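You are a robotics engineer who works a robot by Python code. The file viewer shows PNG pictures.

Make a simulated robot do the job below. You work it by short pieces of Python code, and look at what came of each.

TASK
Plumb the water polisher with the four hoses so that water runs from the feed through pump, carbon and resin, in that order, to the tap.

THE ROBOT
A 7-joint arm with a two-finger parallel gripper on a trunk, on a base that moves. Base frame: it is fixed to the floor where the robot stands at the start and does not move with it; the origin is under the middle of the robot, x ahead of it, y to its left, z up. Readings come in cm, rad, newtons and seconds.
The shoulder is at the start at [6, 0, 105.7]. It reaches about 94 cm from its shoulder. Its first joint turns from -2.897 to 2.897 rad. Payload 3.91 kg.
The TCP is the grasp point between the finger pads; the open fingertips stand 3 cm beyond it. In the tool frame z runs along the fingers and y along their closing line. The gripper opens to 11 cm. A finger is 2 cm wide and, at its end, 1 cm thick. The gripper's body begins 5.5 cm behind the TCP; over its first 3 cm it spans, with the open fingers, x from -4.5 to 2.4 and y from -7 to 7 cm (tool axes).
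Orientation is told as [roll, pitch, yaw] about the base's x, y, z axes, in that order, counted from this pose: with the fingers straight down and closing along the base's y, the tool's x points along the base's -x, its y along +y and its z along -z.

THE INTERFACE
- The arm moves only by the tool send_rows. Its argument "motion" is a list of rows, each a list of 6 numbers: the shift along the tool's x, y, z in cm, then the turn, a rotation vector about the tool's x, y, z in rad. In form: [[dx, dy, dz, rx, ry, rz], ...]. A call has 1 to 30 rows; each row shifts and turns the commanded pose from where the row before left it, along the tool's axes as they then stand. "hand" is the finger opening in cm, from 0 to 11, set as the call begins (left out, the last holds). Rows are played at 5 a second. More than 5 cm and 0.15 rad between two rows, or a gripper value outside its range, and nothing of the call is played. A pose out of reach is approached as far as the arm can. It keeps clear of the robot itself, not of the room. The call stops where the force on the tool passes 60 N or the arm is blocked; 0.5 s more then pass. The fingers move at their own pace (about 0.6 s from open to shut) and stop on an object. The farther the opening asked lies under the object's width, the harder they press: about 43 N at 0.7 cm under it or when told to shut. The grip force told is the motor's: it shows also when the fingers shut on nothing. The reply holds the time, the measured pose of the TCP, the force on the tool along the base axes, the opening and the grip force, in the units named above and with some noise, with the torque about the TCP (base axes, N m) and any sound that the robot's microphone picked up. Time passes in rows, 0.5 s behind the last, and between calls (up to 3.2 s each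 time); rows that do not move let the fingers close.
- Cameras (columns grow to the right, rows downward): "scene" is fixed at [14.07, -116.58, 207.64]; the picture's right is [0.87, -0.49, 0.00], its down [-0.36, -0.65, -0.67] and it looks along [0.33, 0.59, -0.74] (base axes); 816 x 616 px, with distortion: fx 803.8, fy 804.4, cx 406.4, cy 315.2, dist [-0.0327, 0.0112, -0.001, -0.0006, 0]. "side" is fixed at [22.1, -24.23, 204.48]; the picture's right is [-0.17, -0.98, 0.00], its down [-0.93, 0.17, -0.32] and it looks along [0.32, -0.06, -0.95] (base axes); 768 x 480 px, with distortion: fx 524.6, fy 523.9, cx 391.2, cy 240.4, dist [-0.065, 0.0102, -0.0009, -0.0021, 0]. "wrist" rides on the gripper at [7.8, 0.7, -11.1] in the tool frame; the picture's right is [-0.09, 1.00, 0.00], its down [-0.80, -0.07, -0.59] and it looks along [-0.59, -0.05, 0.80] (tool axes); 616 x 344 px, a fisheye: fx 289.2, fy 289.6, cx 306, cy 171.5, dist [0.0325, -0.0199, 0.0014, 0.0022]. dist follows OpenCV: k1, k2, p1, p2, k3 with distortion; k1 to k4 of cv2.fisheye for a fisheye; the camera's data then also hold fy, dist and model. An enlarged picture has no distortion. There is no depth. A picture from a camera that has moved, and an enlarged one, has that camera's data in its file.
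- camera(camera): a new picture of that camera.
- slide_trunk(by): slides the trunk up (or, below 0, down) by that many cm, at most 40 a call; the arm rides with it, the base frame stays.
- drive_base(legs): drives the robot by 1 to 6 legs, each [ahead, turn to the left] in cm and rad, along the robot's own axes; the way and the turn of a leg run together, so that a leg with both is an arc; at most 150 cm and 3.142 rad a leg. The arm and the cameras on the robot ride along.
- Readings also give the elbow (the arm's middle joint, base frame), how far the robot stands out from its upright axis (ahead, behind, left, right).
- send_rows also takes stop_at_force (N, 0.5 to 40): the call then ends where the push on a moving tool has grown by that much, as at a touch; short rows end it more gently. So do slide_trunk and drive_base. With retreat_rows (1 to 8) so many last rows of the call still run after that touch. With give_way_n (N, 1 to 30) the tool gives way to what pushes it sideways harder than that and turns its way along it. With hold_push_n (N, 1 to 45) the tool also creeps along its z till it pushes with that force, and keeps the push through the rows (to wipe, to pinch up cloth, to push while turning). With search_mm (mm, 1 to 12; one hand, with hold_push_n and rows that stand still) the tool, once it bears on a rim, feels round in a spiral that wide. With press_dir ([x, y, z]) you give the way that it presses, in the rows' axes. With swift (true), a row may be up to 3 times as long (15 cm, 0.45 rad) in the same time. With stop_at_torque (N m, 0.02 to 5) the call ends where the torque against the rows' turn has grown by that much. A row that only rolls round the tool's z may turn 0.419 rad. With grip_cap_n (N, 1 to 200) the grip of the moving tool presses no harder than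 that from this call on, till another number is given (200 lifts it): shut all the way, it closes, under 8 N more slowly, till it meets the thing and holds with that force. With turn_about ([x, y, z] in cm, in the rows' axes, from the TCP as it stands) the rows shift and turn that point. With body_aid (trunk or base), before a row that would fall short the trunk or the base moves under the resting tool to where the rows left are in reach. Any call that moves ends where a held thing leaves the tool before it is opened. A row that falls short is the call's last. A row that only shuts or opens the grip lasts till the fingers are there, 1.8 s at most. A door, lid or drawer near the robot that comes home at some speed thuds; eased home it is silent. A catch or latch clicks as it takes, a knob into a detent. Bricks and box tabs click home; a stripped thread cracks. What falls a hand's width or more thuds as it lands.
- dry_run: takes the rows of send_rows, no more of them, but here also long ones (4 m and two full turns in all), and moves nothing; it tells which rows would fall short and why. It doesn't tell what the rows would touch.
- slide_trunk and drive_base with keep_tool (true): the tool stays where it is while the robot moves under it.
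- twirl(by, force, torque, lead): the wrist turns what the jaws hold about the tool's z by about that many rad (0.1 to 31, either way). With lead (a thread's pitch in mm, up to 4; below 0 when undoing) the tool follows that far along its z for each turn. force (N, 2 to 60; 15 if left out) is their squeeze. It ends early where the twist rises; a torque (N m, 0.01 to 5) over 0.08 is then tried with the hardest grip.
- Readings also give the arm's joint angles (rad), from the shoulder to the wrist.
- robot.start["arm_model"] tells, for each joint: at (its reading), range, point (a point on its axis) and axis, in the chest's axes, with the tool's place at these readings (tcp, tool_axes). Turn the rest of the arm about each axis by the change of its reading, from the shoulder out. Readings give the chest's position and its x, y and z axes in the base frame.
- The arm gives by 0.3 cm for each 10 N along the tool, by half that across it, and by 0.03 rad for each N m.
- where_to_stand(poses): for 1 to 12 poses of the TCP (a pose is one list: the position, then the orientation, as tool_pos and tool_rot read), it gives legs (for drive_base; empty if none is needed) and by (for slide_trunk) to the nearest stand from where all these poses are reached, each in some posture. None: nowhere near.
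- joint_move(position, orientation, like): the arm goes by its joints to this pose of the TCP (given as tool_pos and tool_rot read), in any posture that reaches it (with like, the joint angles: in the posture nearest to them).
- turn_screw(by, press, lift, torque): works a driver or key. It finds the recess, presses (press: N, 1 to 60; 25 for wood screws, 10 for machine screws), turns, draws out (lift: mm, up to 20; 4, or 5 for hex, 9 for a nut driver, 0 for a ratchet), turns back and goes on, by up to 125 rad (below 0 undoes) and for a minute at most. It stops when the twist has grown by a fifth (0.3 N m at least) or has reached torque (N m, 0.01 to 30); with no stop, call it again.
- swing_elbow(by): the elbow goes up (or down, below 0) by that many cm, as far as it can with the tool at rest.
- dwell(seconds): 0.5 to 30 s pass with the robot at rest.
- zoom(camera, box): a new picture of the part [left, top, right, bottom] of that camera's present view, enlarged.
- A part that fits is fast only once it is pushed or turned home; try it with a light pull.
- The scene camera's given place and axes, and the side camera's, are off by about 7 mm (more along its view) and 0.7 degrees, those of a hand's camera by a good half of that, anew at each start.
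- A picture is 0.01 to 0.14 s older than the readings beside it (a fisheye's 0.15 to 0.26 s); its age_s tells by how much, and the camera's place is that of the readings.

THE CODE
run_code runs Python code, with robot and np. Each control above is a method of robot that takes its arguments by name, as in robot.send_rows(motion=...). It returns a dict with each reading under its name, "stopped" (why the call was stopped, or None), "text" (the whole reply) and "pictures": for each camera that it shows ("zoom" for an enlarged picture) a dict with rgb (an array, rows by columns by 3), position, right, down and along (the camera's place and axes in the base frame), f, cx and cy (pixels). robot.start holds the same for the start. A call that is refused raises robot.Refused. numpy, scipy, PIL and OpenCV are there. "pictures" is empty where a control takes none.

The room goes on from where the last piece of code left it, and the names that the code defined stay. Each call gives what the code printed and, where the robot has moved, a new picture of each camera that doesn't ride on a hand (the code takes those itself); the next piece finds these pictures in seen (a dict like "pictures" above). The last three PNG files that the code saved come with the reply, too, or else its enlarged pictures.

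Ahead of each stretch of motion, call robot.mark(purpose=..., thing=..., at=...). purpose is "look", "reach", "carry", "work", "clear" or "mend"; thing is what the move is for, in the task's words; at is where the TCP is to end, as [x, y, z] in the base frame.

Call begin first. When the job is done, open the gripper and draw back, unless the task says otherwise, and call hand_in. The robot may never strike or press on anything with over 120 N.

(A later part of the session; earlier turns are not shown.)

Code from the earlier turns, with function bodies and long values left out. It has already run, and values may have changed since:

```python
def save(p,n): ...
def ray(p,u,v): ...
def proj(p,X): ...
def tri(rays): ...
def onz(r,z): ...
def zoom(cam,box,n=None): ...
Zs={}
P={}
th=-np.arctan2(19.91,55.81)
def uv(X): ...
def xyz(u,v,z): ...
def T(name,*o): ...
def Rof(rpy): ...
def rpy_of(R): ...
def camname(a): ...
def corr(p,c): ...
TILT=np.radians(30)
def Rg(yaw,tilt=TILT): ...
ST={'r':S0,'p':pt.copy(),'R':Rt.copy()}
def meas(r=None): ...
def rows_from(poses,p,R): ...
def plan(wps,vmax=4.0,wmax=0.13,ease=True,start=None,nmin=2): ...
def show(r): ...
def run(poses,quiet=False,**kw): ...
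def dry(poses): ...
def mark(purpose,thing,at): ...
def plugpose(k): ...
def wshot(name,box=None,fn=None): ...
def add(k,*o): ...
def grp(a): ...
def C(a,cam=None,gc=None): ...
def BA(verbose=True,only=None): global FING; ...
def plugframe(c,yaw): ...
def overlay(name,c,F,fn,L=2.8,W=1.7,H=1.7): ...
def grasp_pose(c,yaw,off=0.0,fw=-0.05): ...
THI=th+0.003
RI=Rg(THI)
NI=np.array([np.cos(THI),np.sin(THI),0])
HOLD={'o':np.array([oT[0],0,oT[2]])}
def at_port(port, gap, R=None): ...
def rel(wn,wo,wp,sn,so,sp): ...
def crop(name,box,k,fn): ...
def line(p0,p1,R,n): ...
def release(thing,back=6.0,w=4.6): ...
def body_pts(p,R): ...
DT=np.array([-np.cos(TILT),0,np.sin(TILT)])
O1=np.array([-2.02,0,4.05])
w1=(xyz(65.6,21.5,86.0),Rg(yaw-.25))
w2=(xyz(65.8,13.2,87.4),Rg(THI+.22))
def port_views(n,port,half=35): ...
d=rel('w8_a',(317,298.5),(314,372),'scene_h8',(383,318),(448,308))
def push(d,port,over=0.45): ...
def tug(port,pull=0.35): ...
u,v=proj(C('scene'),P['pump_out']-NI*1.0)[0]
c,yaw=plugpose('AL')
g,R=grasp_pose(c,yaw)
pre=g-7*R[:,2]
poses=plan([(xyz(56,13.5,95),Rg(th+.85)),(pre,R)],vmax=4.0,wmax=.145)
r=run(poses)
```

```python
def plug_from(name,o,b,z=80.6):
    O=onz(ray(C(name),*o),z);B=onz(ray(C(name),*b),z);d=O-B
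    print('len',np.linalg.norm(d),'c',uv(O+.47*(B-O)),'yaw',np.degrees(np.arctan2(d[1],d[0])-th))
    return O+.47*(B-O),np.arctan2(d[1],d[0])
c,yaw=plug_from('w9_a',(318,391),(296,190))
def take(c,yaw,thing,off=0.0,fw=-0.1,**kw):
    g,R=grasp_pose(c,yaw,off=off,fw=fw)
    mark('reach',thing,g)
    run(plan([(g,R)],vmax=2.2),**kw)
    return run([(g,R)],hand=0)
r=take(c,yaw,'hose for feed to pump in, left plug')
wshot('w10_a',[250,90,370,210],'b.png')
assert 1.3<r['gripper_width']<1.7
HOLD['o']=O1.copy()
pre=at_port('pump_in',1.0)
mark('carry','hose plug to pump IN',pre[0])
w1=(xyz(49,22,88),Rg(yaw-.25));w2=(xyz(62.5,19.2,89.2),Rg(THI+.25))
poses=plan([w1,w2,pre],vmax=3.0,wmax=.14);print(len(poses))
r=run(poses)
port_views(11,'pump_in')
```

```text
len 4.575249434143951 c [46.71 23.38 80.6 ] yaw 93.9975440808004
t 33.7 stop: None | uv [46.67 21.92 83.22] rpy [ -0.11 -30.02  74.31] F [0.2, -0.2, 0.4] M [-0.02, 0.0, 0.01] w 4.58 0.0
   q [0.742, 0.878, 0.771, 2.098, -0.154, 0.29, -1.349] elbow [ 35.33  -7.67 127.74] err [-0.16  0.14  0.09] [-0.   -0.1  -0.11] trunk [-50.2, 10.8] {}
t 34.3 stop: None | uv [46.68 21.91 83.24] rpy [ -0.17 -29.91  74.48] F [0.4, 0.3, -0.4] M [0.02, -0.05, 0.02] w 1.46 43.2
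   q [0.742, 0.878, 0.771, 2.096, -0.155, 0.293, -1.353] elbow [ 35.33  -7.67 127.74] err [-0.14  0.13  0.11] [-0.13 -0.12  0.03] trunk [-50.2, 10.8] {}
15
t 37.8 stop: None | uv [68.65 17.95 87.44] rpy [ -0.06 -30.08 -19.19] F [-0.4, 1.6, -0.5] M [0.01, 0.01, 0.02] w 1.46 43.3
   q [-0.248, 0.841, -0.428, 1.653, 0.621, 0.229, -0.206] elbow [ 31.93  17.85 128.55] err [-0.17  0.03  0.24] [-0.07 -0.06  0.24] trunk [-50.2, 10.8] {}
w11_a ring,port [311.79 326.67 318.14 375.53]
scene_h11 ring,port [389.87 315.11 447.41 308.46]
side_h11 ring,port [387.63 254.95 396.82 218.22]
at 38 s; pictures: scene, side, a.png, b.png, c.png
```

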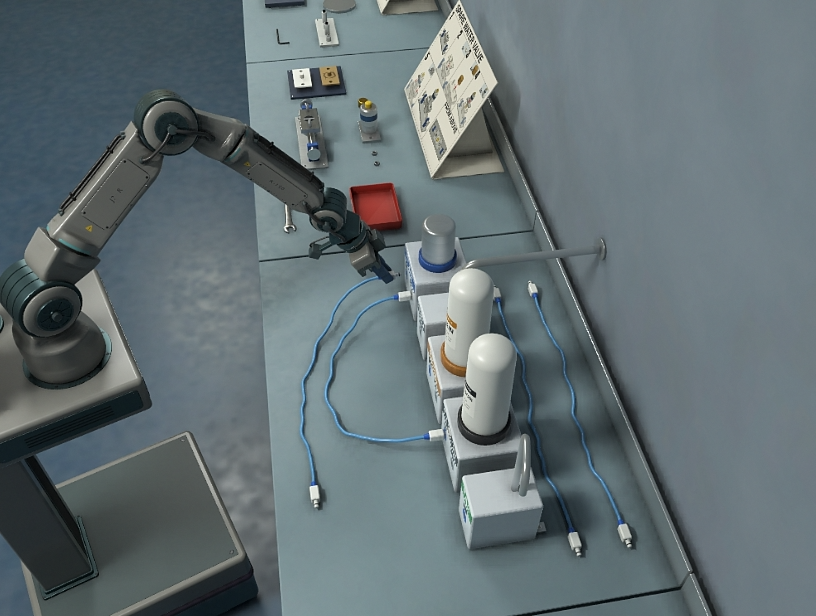

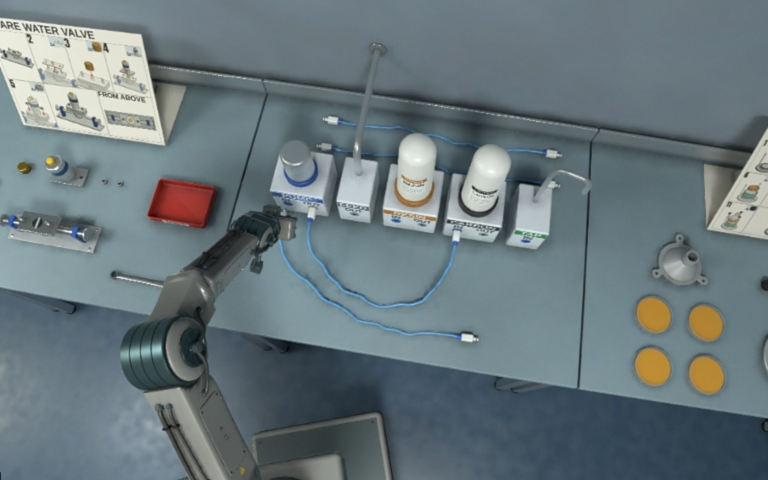

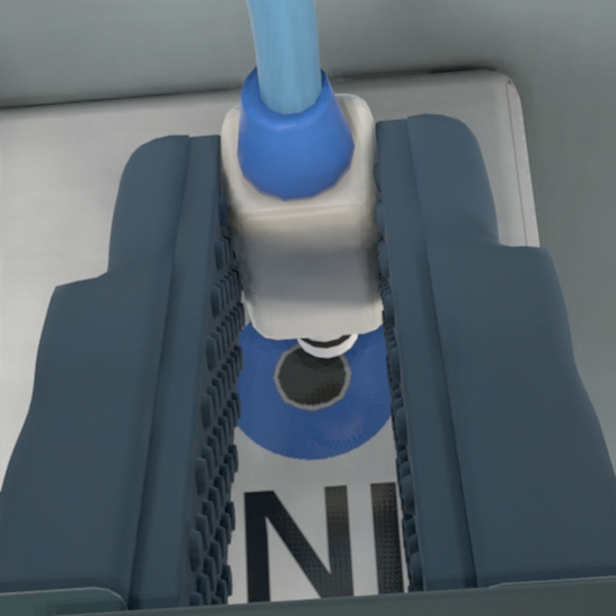

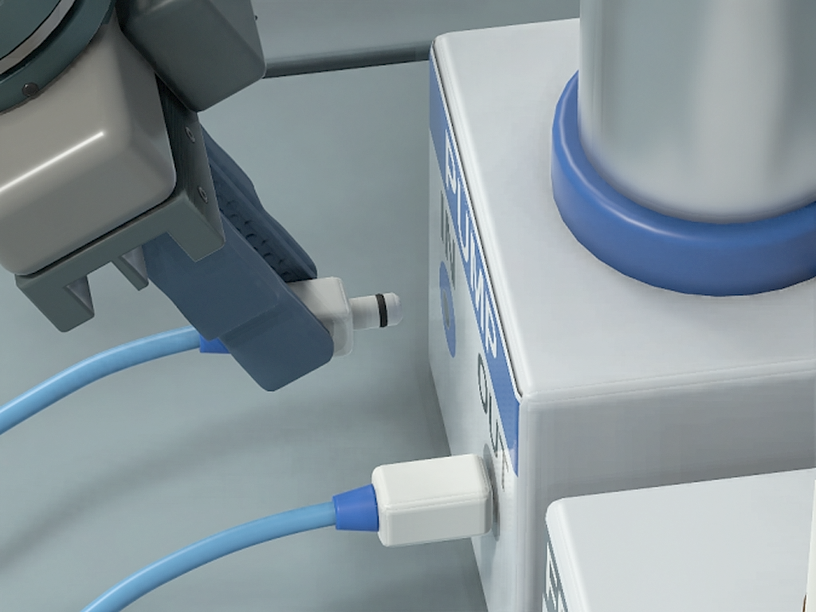

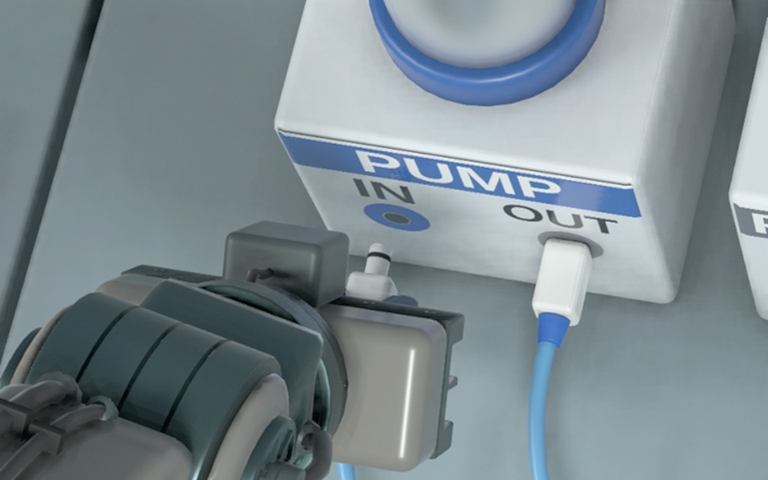

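```python
d=rel('w11_a',(325.5,317),(312,376),'scene_h11',(381.5,310.5),(447,308))
r=push(d,'pump IN',over=0.4)
if 'snap' in r['text']: tug('pump IN',0.3)
Zs['side_AR2']=zoom('side',[420,300,516,360],'a.png');Zs['scene_AR2']=zoom('scene',[265,440,385,530],'b.png')
```

```text
port-ring n,v,z [ 1.6  -0.25  0.05] [0.01, 0.01] [0.03, 0.03] [72.41 18.12 84.69] [74.02 17.87 84.75]
t 40.4 stop: None | uv [70.93 17.75 87.54] rpy [  0.   -29.51 -19.25] F [-9.1, 2.5, 0.4] M [0.02, 0.17, -0.05] w 1.46 42.8
   q [-0.23, 0.89, -0.449, 1.552, 0.607, 0.302, -0.185] elbow [ 33.13  17.6  126.9 ] err [-0.62  0.08  0.28] [0.16 0.46 0.21] trunk [-50.2, 10.8] {}
heard: snap
t 41.1 stop: None | uv [70.91 17.89 87.34] rpy [  0.   -30.71 -19.14] F [10.1, -1.3, -1.6] M [-0.01, -0.18, 0.07] w 1.46 42.5
   q [-0.227, 0.876, -0.431, 1.578, 0.613, 0.258, -0.199] elbow [ 33.13  17.71 127.15] err [0.28 0.21 0.08] [-0.23 -0.67  0.32] trunk [-50.2, 10.8] {}
moved back by 0.01502720376238212 pull 9.95605754099757 None
at 41 s; pictures: scene, side, a.png, b.png
```

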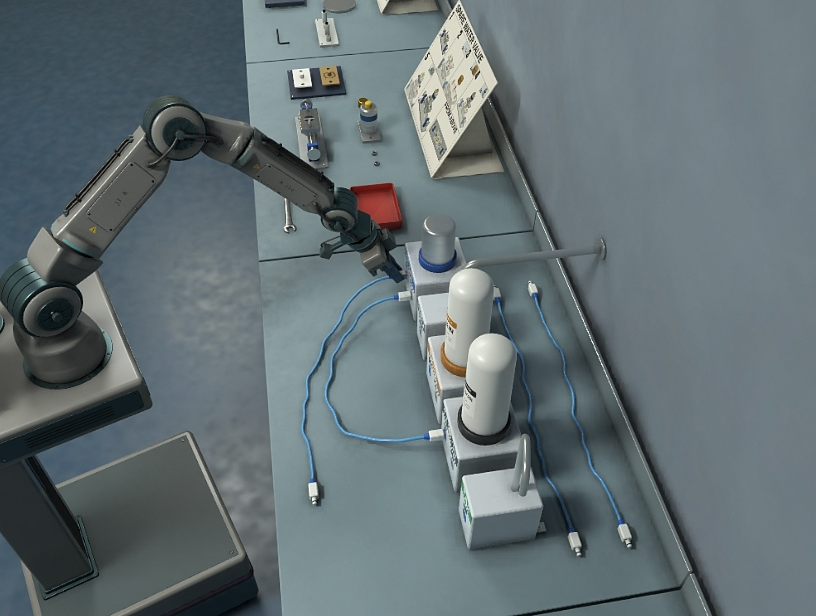

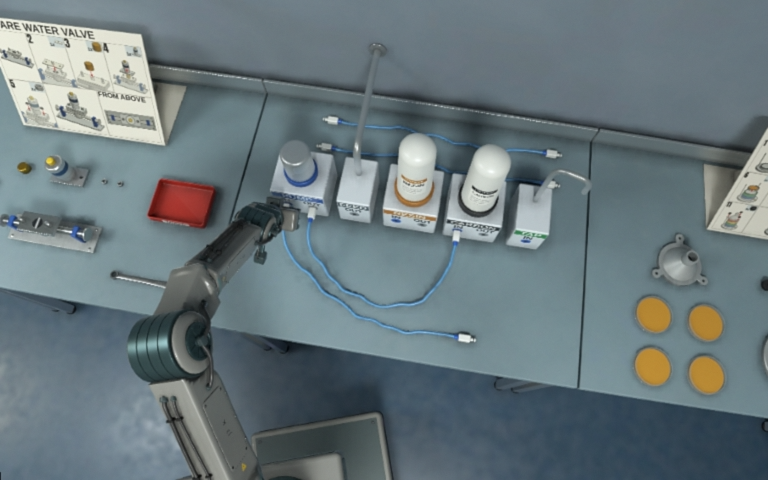

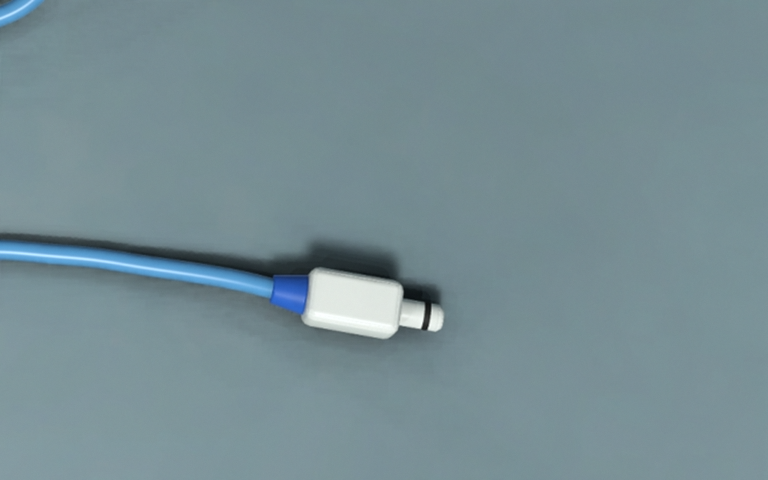

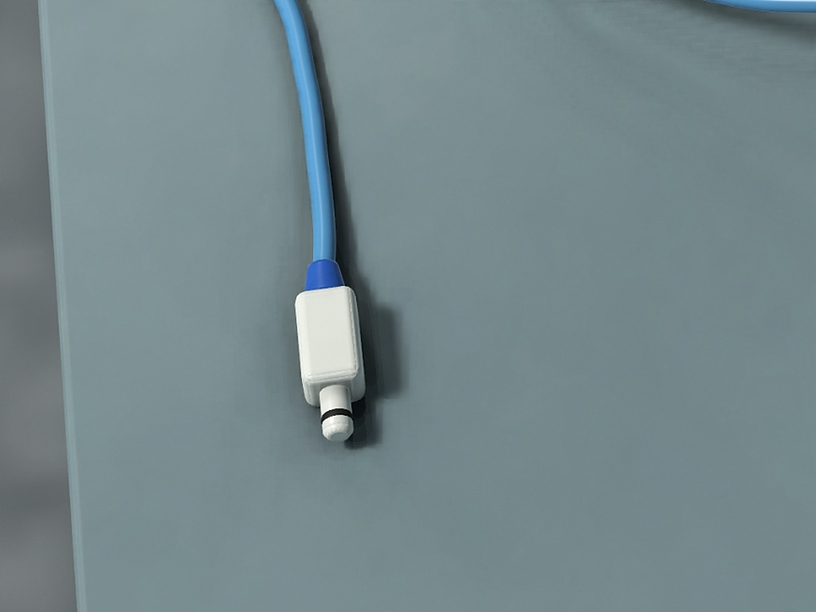

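```python
c,yaw=plug_from('side_AR2',(426,316),(272,288));plug_from('scene_AR2',(337,419),(324,270))
g,R=grasp_pose(c,yaw);pre=g-7*R[:,2]
release('hose plug in pump IN')
mark('reach','hose for feed to pump in, free plug',g)
poses=plan([(xyz(59,2,98),Rg(th-.5)),(xyz(51,-18,95),Rg(yaw+.2)),(pre,R)],vmax=4.5,wmax=.145);print(len(poses))
r=run(poses)
wshot('w12',fn='a.png');wshot('w12_a',[250,30,370,150],'b.png')
```

```text
len 4.62344530769796 c [ 49.25 -29.65  80.6 ] yaw -90.61619249351853
len 4.500471513639234 c [ 49.29 -29.73  80.6 ] yaw -90.5938572527414
t 43.5 stop: None | uv [67.49 17.86 92.72] rpy [  0.23 -30.19 -19.19] F [0.4, 0.0, -0.4] M [-0.01, 0.02, 0.01] w 4.56 0.0
   q [-0.309, 0.737, -0.503, 1.696, 0.571, 0.302, -0.166] elbow [ 28.93  17.13 131.6 ] err [-0.13  0.19  0.27] [ 0.12 -0.25  0.38] trunk [-50.1, 10.9] {}
15
t 47.0 stop: None | uv [ 49.28 -24.72  89.27] rpy [  -0.06  -29.85 -110.12] F [0.5, 0.2, 0.4] M [0.0, 0.03, -0.01] w 4.56 0.0
   q [-0.091, 0.972, -1.094, 1.97, 0.745, 0.497, 0.614] elbow [ 36.31  12.96 125.36] err [-0.02 -0.12  0.08] [ 0.16 -0.    0.1 ] trunk [-50.1, 10.9] {}
at 47 s; pictures: scene, side, a.png, b.png
```

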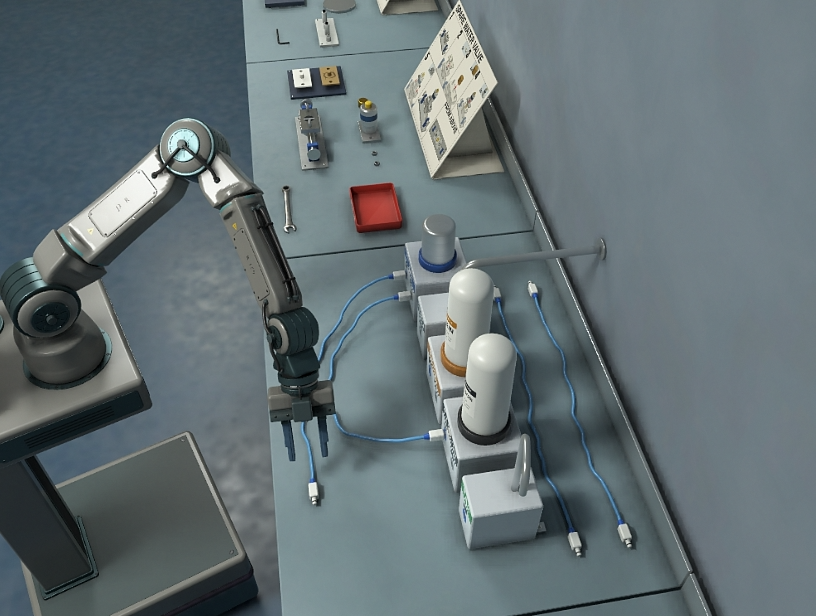

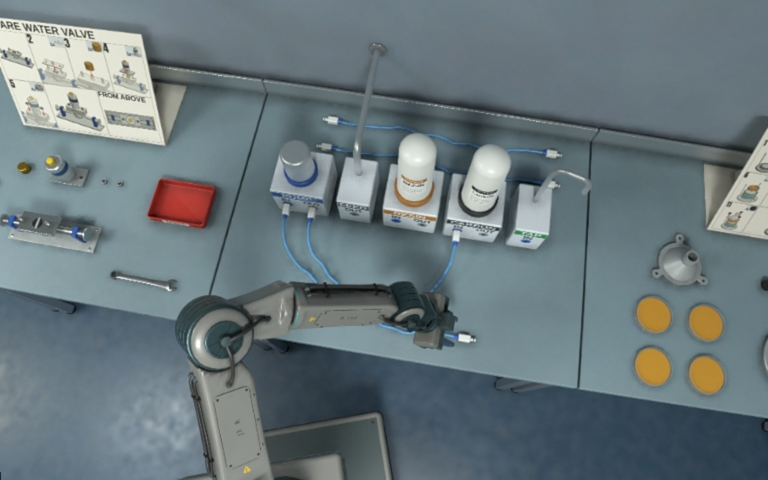

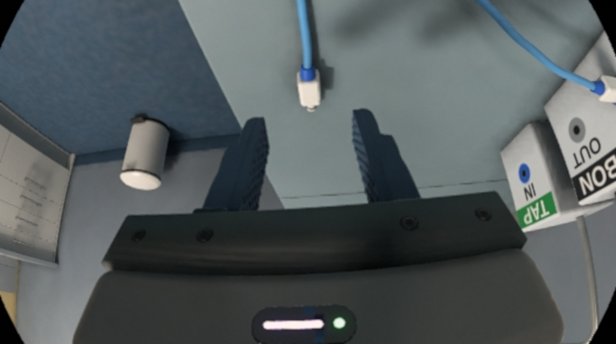

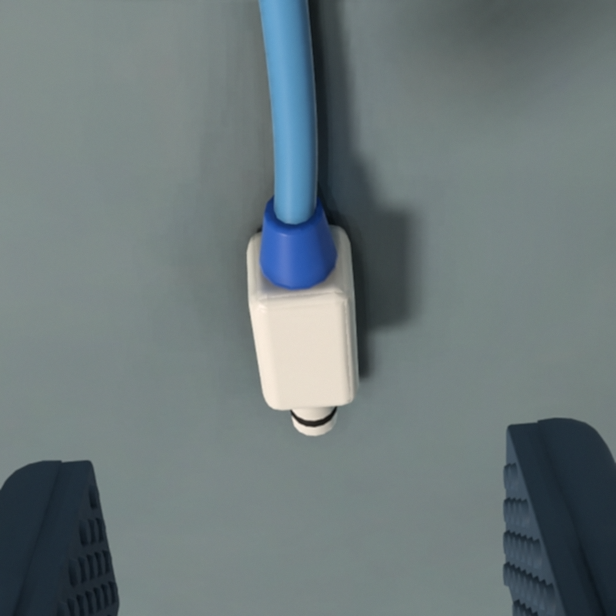

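```python
c,yaw=plug_from('w12_a',(313.5,408),(294,209))
r=take(c,yaw,'hose for feed to pump in, free plug')
assert 1.3<r['gripper_width']<1.7
HOLD['o']=O1.copy()
pre=at_port('feed',1.0)
mark('carry','hose plug to feed OUT',pre[0])
w1=(xyz(52,-25,90),Rg(yaw+.3));w2=(xyz(61,-11,93),Rg(THI-.5));w3=(xyz(65.8,-0.3,88.8),Rg(THI-.06))
poses=plan([w1,w2,w3,pre],vmax=3.3,wmax=.14);print(len(poses))
r=run(poses)
port_views(13,'feed')
```

```text
len 4.696495277779103 c [ 49.17 -29.82  80.6 ] yaw -90.65292307655089
t 48.7 stop: None | uv [ 49.17 -28.06  83.12] rpy [  -0.06  -29.85 -110.01] F [-0.5, -0.3, 0.7] M [-0.02, -0.05, 0.01] w 4.56 0.0
   q [0.075, 1.056, -0.948, 1.916, 0.852, 0.38, 0.517] elbow [ 39.34   7.9  122.33] err [-0.03  0.16 -0.01] [ 0.16 -0.    0.25] trunk [-50.1, 10.9] {}
t 49.5 stop: None | uv [ 49.19 -28.05  83.1 ] rpy [   0.06  -29.85 -110.01] F [-0.2, 0.8, 0.1] M [0.0, 0.0, 0.01] w 1.48 44.1
   q [0.075, 1.056, -0.948, 1.916, 0.852, 0.38, 0.517] elbow [ 39.34   7.9  122.33] err [-0.01  0.17 -0.03] [ 0.12 -0.1   0.31] trunk [-50.1, 10.9] {}
15
t 53.2 stop: None | uv [68.71  1.38 87.33] rpy [ -0.06 -29.74 -19.42] F [1.0, 0.8, 0.0] M [0.03, 0.02, 0.0] w 1.48 43.3
   q [0.29, 0.756, -0.089, 1.74, 0.454, 0.14, -0.431] elbow [ 34.36   2.86 130.59] err [-0.16  0.14  0.13] [0.04 0.27 0.01] trunk [-50.1, 10.9] {}
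w13_a ring,port [308.34 320.93 315.51 370.81]
scene_h13 ring,port [392.14 314.38 453.38 306.78]
side_h13 ring,port [384.03 257.84 391.67 220.52]
at 53 s; pictures: scene, side, a.png, b.png, c.png
```

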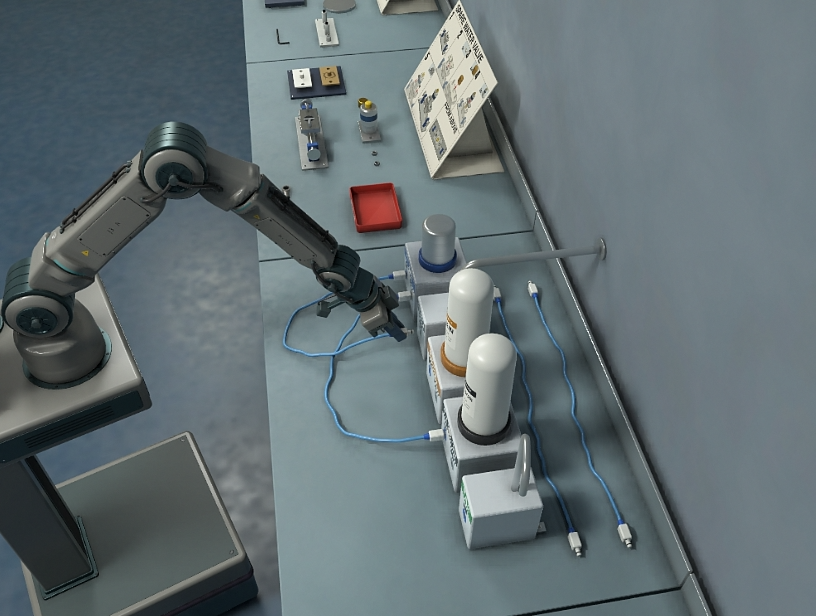

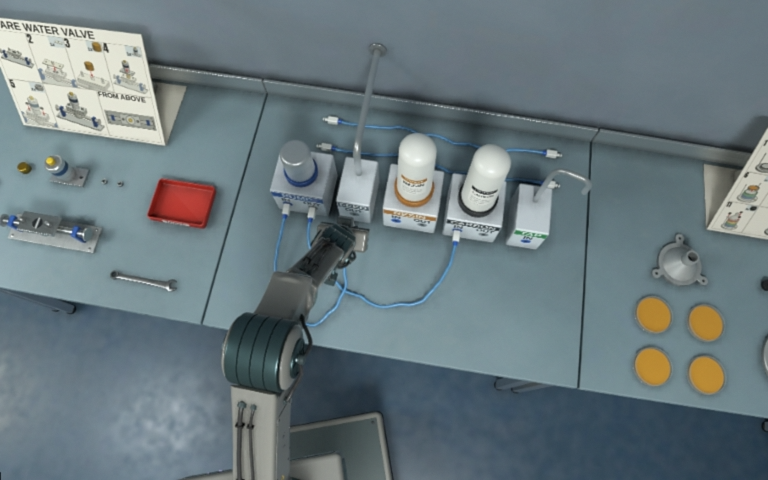

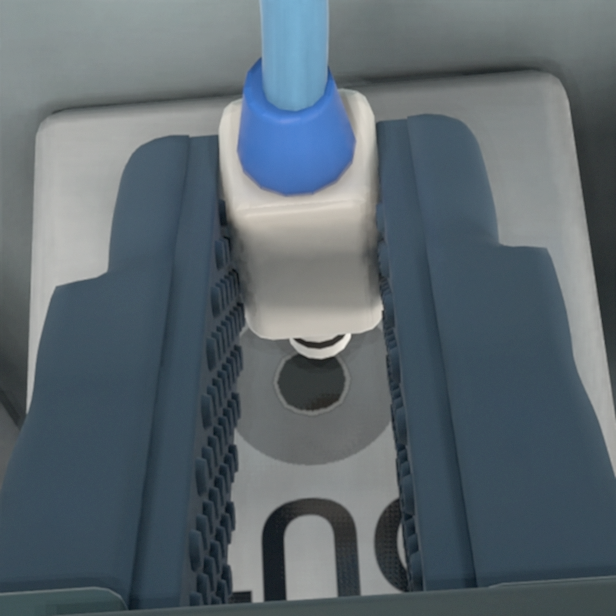

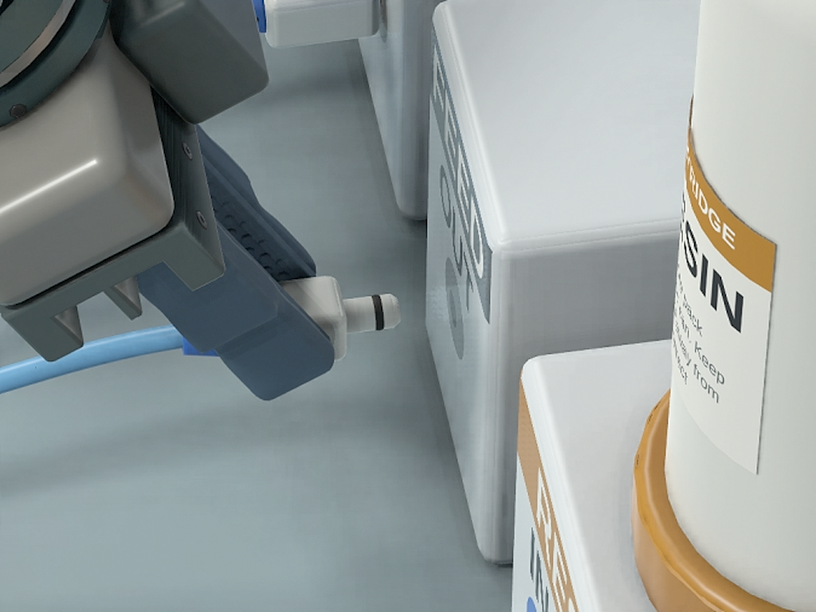

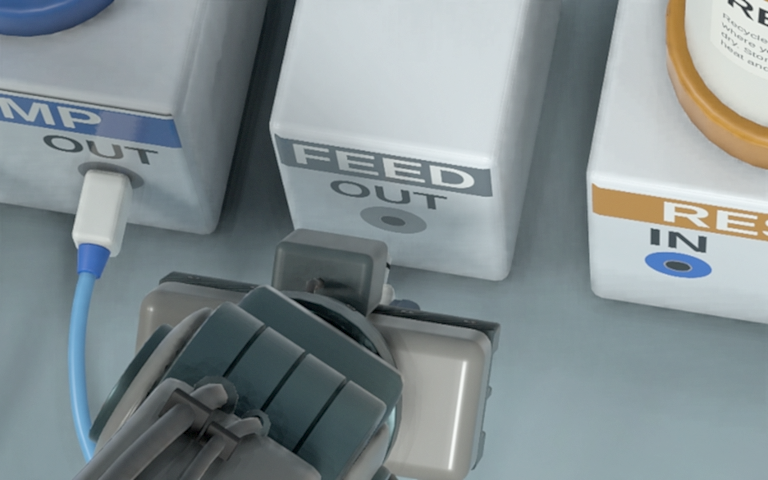

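```python
d=rel('w13_a',(318.5,317.5),(312,381),'scene_h13',(378,312),(452,308))
r=push(d,'feed OUT',over=0.4)
if 'snap' in r['text']: tug('feed OUT',0.3)
Zs['scene_CR']=zoom('scene',[490,420,670,570],'a.png');Zs['side_CR']=zoom('side',[500,130,612,215],'b.png')
```

```text
port-ring n,v,z [ 1.72 -0.19  0.04] [0.04, 0.04] [0.05, 0.05] [72.34  1.35 84.79] [74.05  1.17 84.83]
t 55.1 stop: None | uv [70.93  1.05 87.33] rpy [  0.   -28.99 -19.54] F [-13.8, 2.5, -0.9] M [0.07, 0.34, -0.06] w 1.48 42.6
   q [0.264, 0.805, -0.136, 1.635, 0.445, 0.22, -0.401] elbow [ 35.36   3.89 129.3 ] err [-0.78  0.    0.09] [ 0.34  0.95 -0.08] trunk [-50.1, 10.9] {}
chest axes: [[1.0, -0.0001, 0.001], [0.0001, 1.0, -0.0003], [-0.001, 0.0003, 1.0]]
at 55 s; pictures: scene, side, a.png, b.png
```

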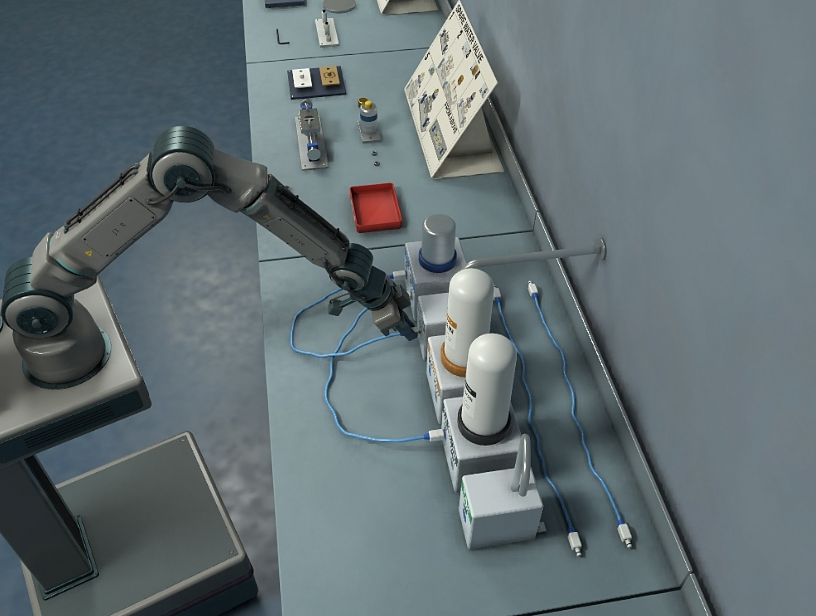

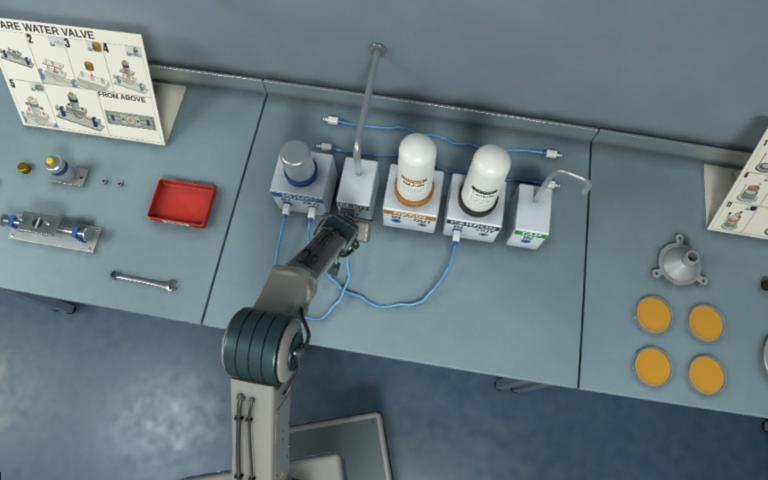

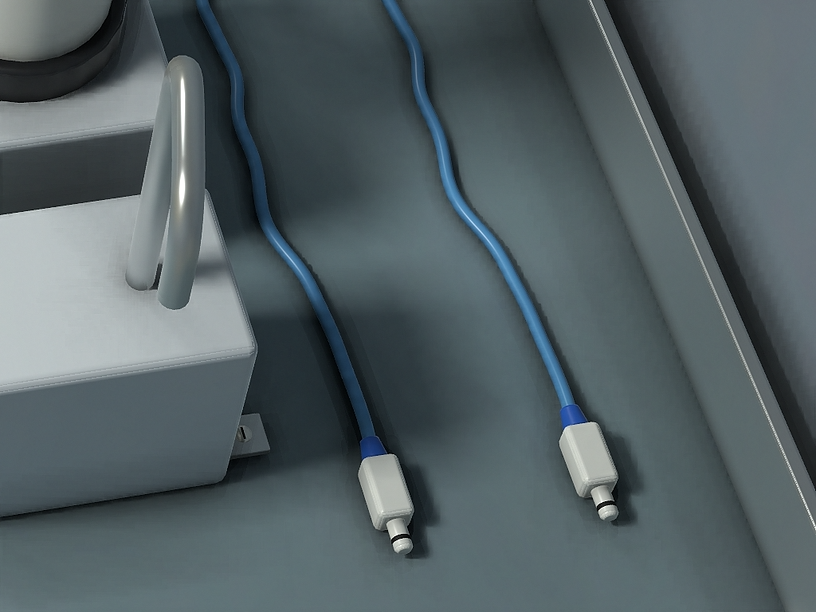

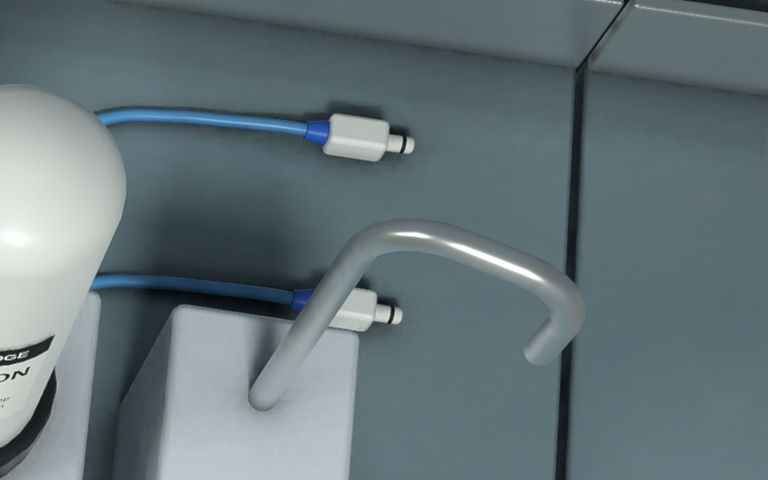

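```python
u,v=proj(C('scene'),P['feed']-NI*1.0)[0];zoom('scene',[u-35,v-35,u+35,v+35],'a.png')
p2=ST['p']+NI*0.45
mark('work','hose plug into feed OUT',p2)
r=run(line(ST['p'],p2,RI,3),stop_at_force=15);print(r['text'].splitlines()[-1])
if 'snap' in r['text']: tug('feed OUT',0.3)
zoom('scene',[u-35,v-35,u+35,v+35],'b.png');
```

```text
t 56.1 stop: None | uv [71.31  1.13 87.37] rpy [  0.11 -28.93 -19.48] F [-15.8, 4.0, 1.4] M [0.06, 0.23, -0.02] w 1.48 43.1
   q [0.26, 0.813, -0.143, 1.618, 0.443, 0.229, -0.398] elbow [ 35.65   3.94 128.92] err [-0.85  0.07  0.13] [0.45 0.97 0.04] trunk [-50.1, 10.9] {}
heard: snap
t 56.8 stop: None | uv [71.42  1.06 87.33] rpy [ -0.23 -30.31 -19.48] F [8.9, -4.2, -3.2] M [-0.1, -0.1, -0.04] w 1.48 43.0
   q [0.272, 0.799, -0.12, 1.649, 0.447, 0.183, -0.41] elbow [ 35.82   3.81 129.3 ] err [0.41 0.01 0.09] [-0.29 -0.23 -0.13] trunk [-50.1, 10.9] {}
moved back by -0.10874690655183811 pull 9.79083658370518 None
at 57 s; pictures: scene, side, a.png, b.png
```

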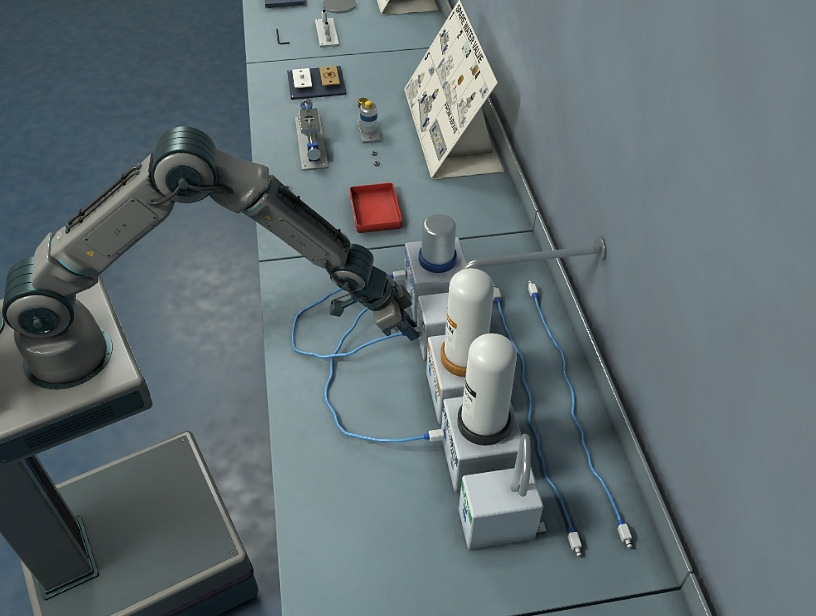

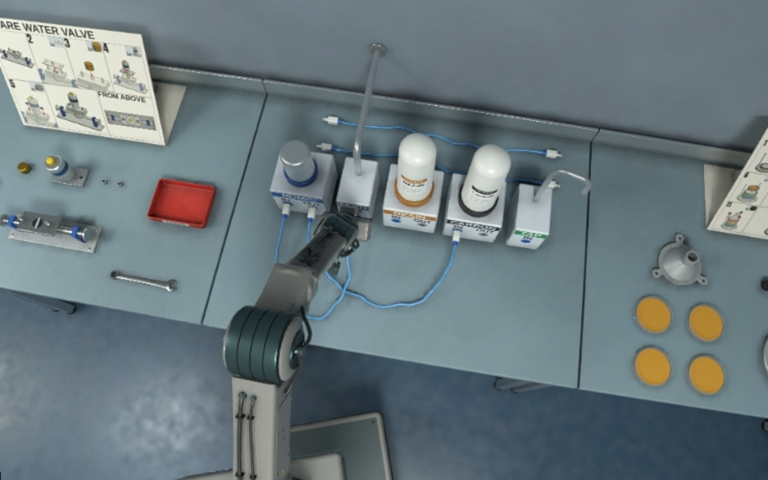

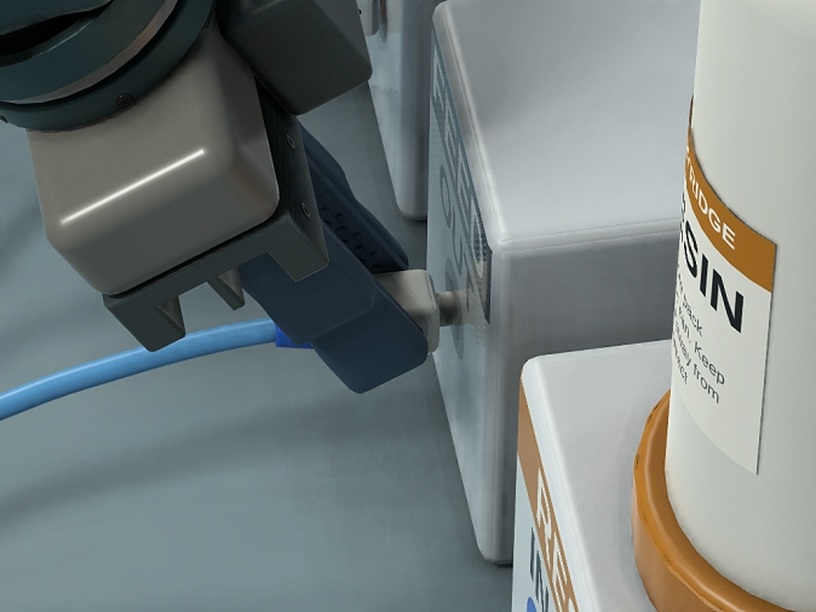

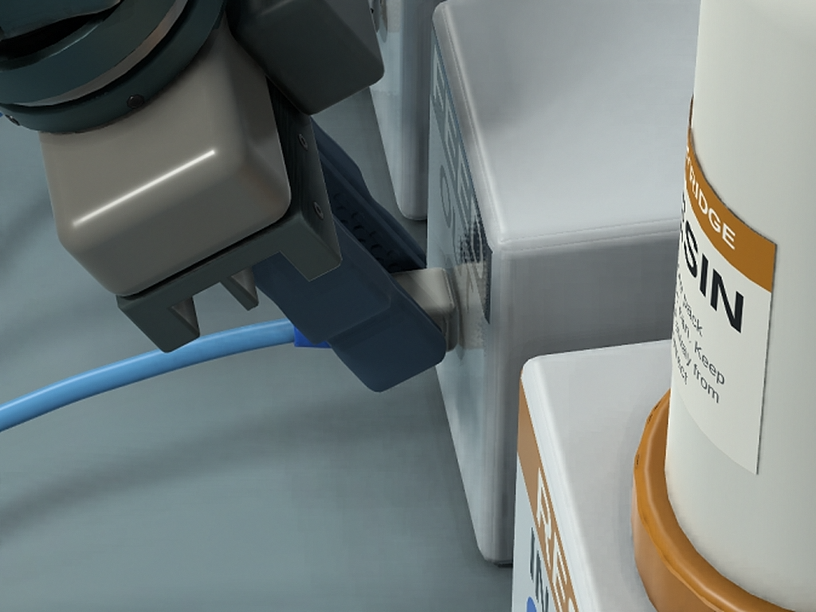

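```python
def T(name,*o):
    X,e=tri([ray(C(a),u,v) for a,u,v in o]);print(name,uv(X),e);return X
T('CR_o',('side_CR',394,315),('scene_CR',401,541));T('CR_b',('side_CR',292,298),('scene_CR',370,442))
T('DR_o',('side_CR',404,145),('scene_CR',607,508));T('DR_b',('side_CR',306,130),('scene_CR',571,411))
T('tap TBR',('side_CR',359,334),('scene_CR',258,349));T('tap TBL',('side_CR',176,305),('scene_CR',208,188))
T('spout base',('side_CR',262,399),('scene_CR',141,279));T('spout tip',('side_CR',540,353),('scene_CR',174,298))
print('tap BBR',uv(onz(ray(C('scene_CR'),224,483),79.85)))
for z in(104,106,107,108,109): print(z,uv(onz(ray(C('side_CR'),440,240),z)),uv(onz(ray(C('scene_CR'),184,75),z)))
print('backsplash foot',uv(onz(ray(C('side_CR'),578,69),79.85)),uv(onz(ray(C('scene_CR'),680,365),79.85)))
for z in(83,84,85,86,88): print('splash top',z,uv(onz(ray(C('side_CR'),621,3),z)),uv(onz(ray(C('scene_CR'),700,265),z)))
T('wall flange',('scene',601,249),('side',377,49))
T('carbon top',('scene',491,351),('side',491,160));T('resin top',('scene',470,284),('side',417,150))
T('carb TBR',('scene_F',533,318),('side_2',448,170))
for n,(u,v) in {'dish1':(380,235),'dish2':(378,362),'funnel':(424,131),'card':(563,22)}.items(): print(n,uv(onz(ray(C('side_far'),u,v),80.3)))
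zoom('side',[520,60,768,260],'a.png');zoom('side',[370,110,530,230],'b.png');
```

```text
CR_o [ 92.45 -48.97  80.79] [0.02, 0.02]
CR_b [ 92.63 -44.28  80.53] [0.0, 0.0]
DR_o [101.51 -48.89  80.64] [0.04, 0.04]
DR_b [101.62 -44.27  80.48] [0.03, 0.03]
tap TBR [ 86.03 -44.74  91.15] [0.08, 0.08]
tap TBL [ 86.17 -37.    90.87] [0.04, 0.04]
spout base [ 82.24 -40.91  91.21] [0.02, 0.02]
spout tip [ 80.23 -48.46 103.22] [0.01, 0.01]
tap BBR [ 86.11 -44.79  79.85]
104 [ 83.91 -44.21 104.  ] [ 82.9  -39.65 104.  ]
106 [ 82.81 -43.63 106.  ] [ 82.33 -40.91 106.  ]
107 [ 82.26 -43.35 107.  ] [ 82.04 -41.54 107.  ]
108 [ 81.71 -43.06 108.  ] [ 81.75 -42.17 108.  ]
109 [ 81.16 -42.78 109.  ] [ 81.46 -42.8  109.  ]
backsplash foot [107.49 -57.14  79.85] [107.37 -42.61  79.85]
splash top 83 [109.41 -57.93  83.  ] [108.67 -39.65  83.  ]
splash top 84 [108.74 -57.58  84.  ] [108.22 -40.18  84.  ]
splash top 85 [108.08 -57.24  85.  ] [107.78 -40.7   85.  ]
splash top 86 [107.41 -56.89  86.  ] [107.33 -41.22  86.  ]
splash top 88 [106.08 -56.19  88.  ] [106.44 -42.27  88.  ]
wall flange [109.49   1.47 102.22] [0.17, 0.17]
carbon top [ 80.04 -27.1  110.85] [0.16, 0.16]
resin top [ 79.85 -12.18 110.85] [0.03, 0.03]
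carb TBR [ 85.57 -33.8   91.39] [0.13, 0.13]
dish1 [ 61.42 -69.86  80.3 ]
dish2 [ 49.05 -69.9   80.3 ]
funnel [ 72.88 -74.05  80.3 ]
card [ 87.22 -88.25  80.3 ]
at 57 s; pictures: a.png, b.png
```

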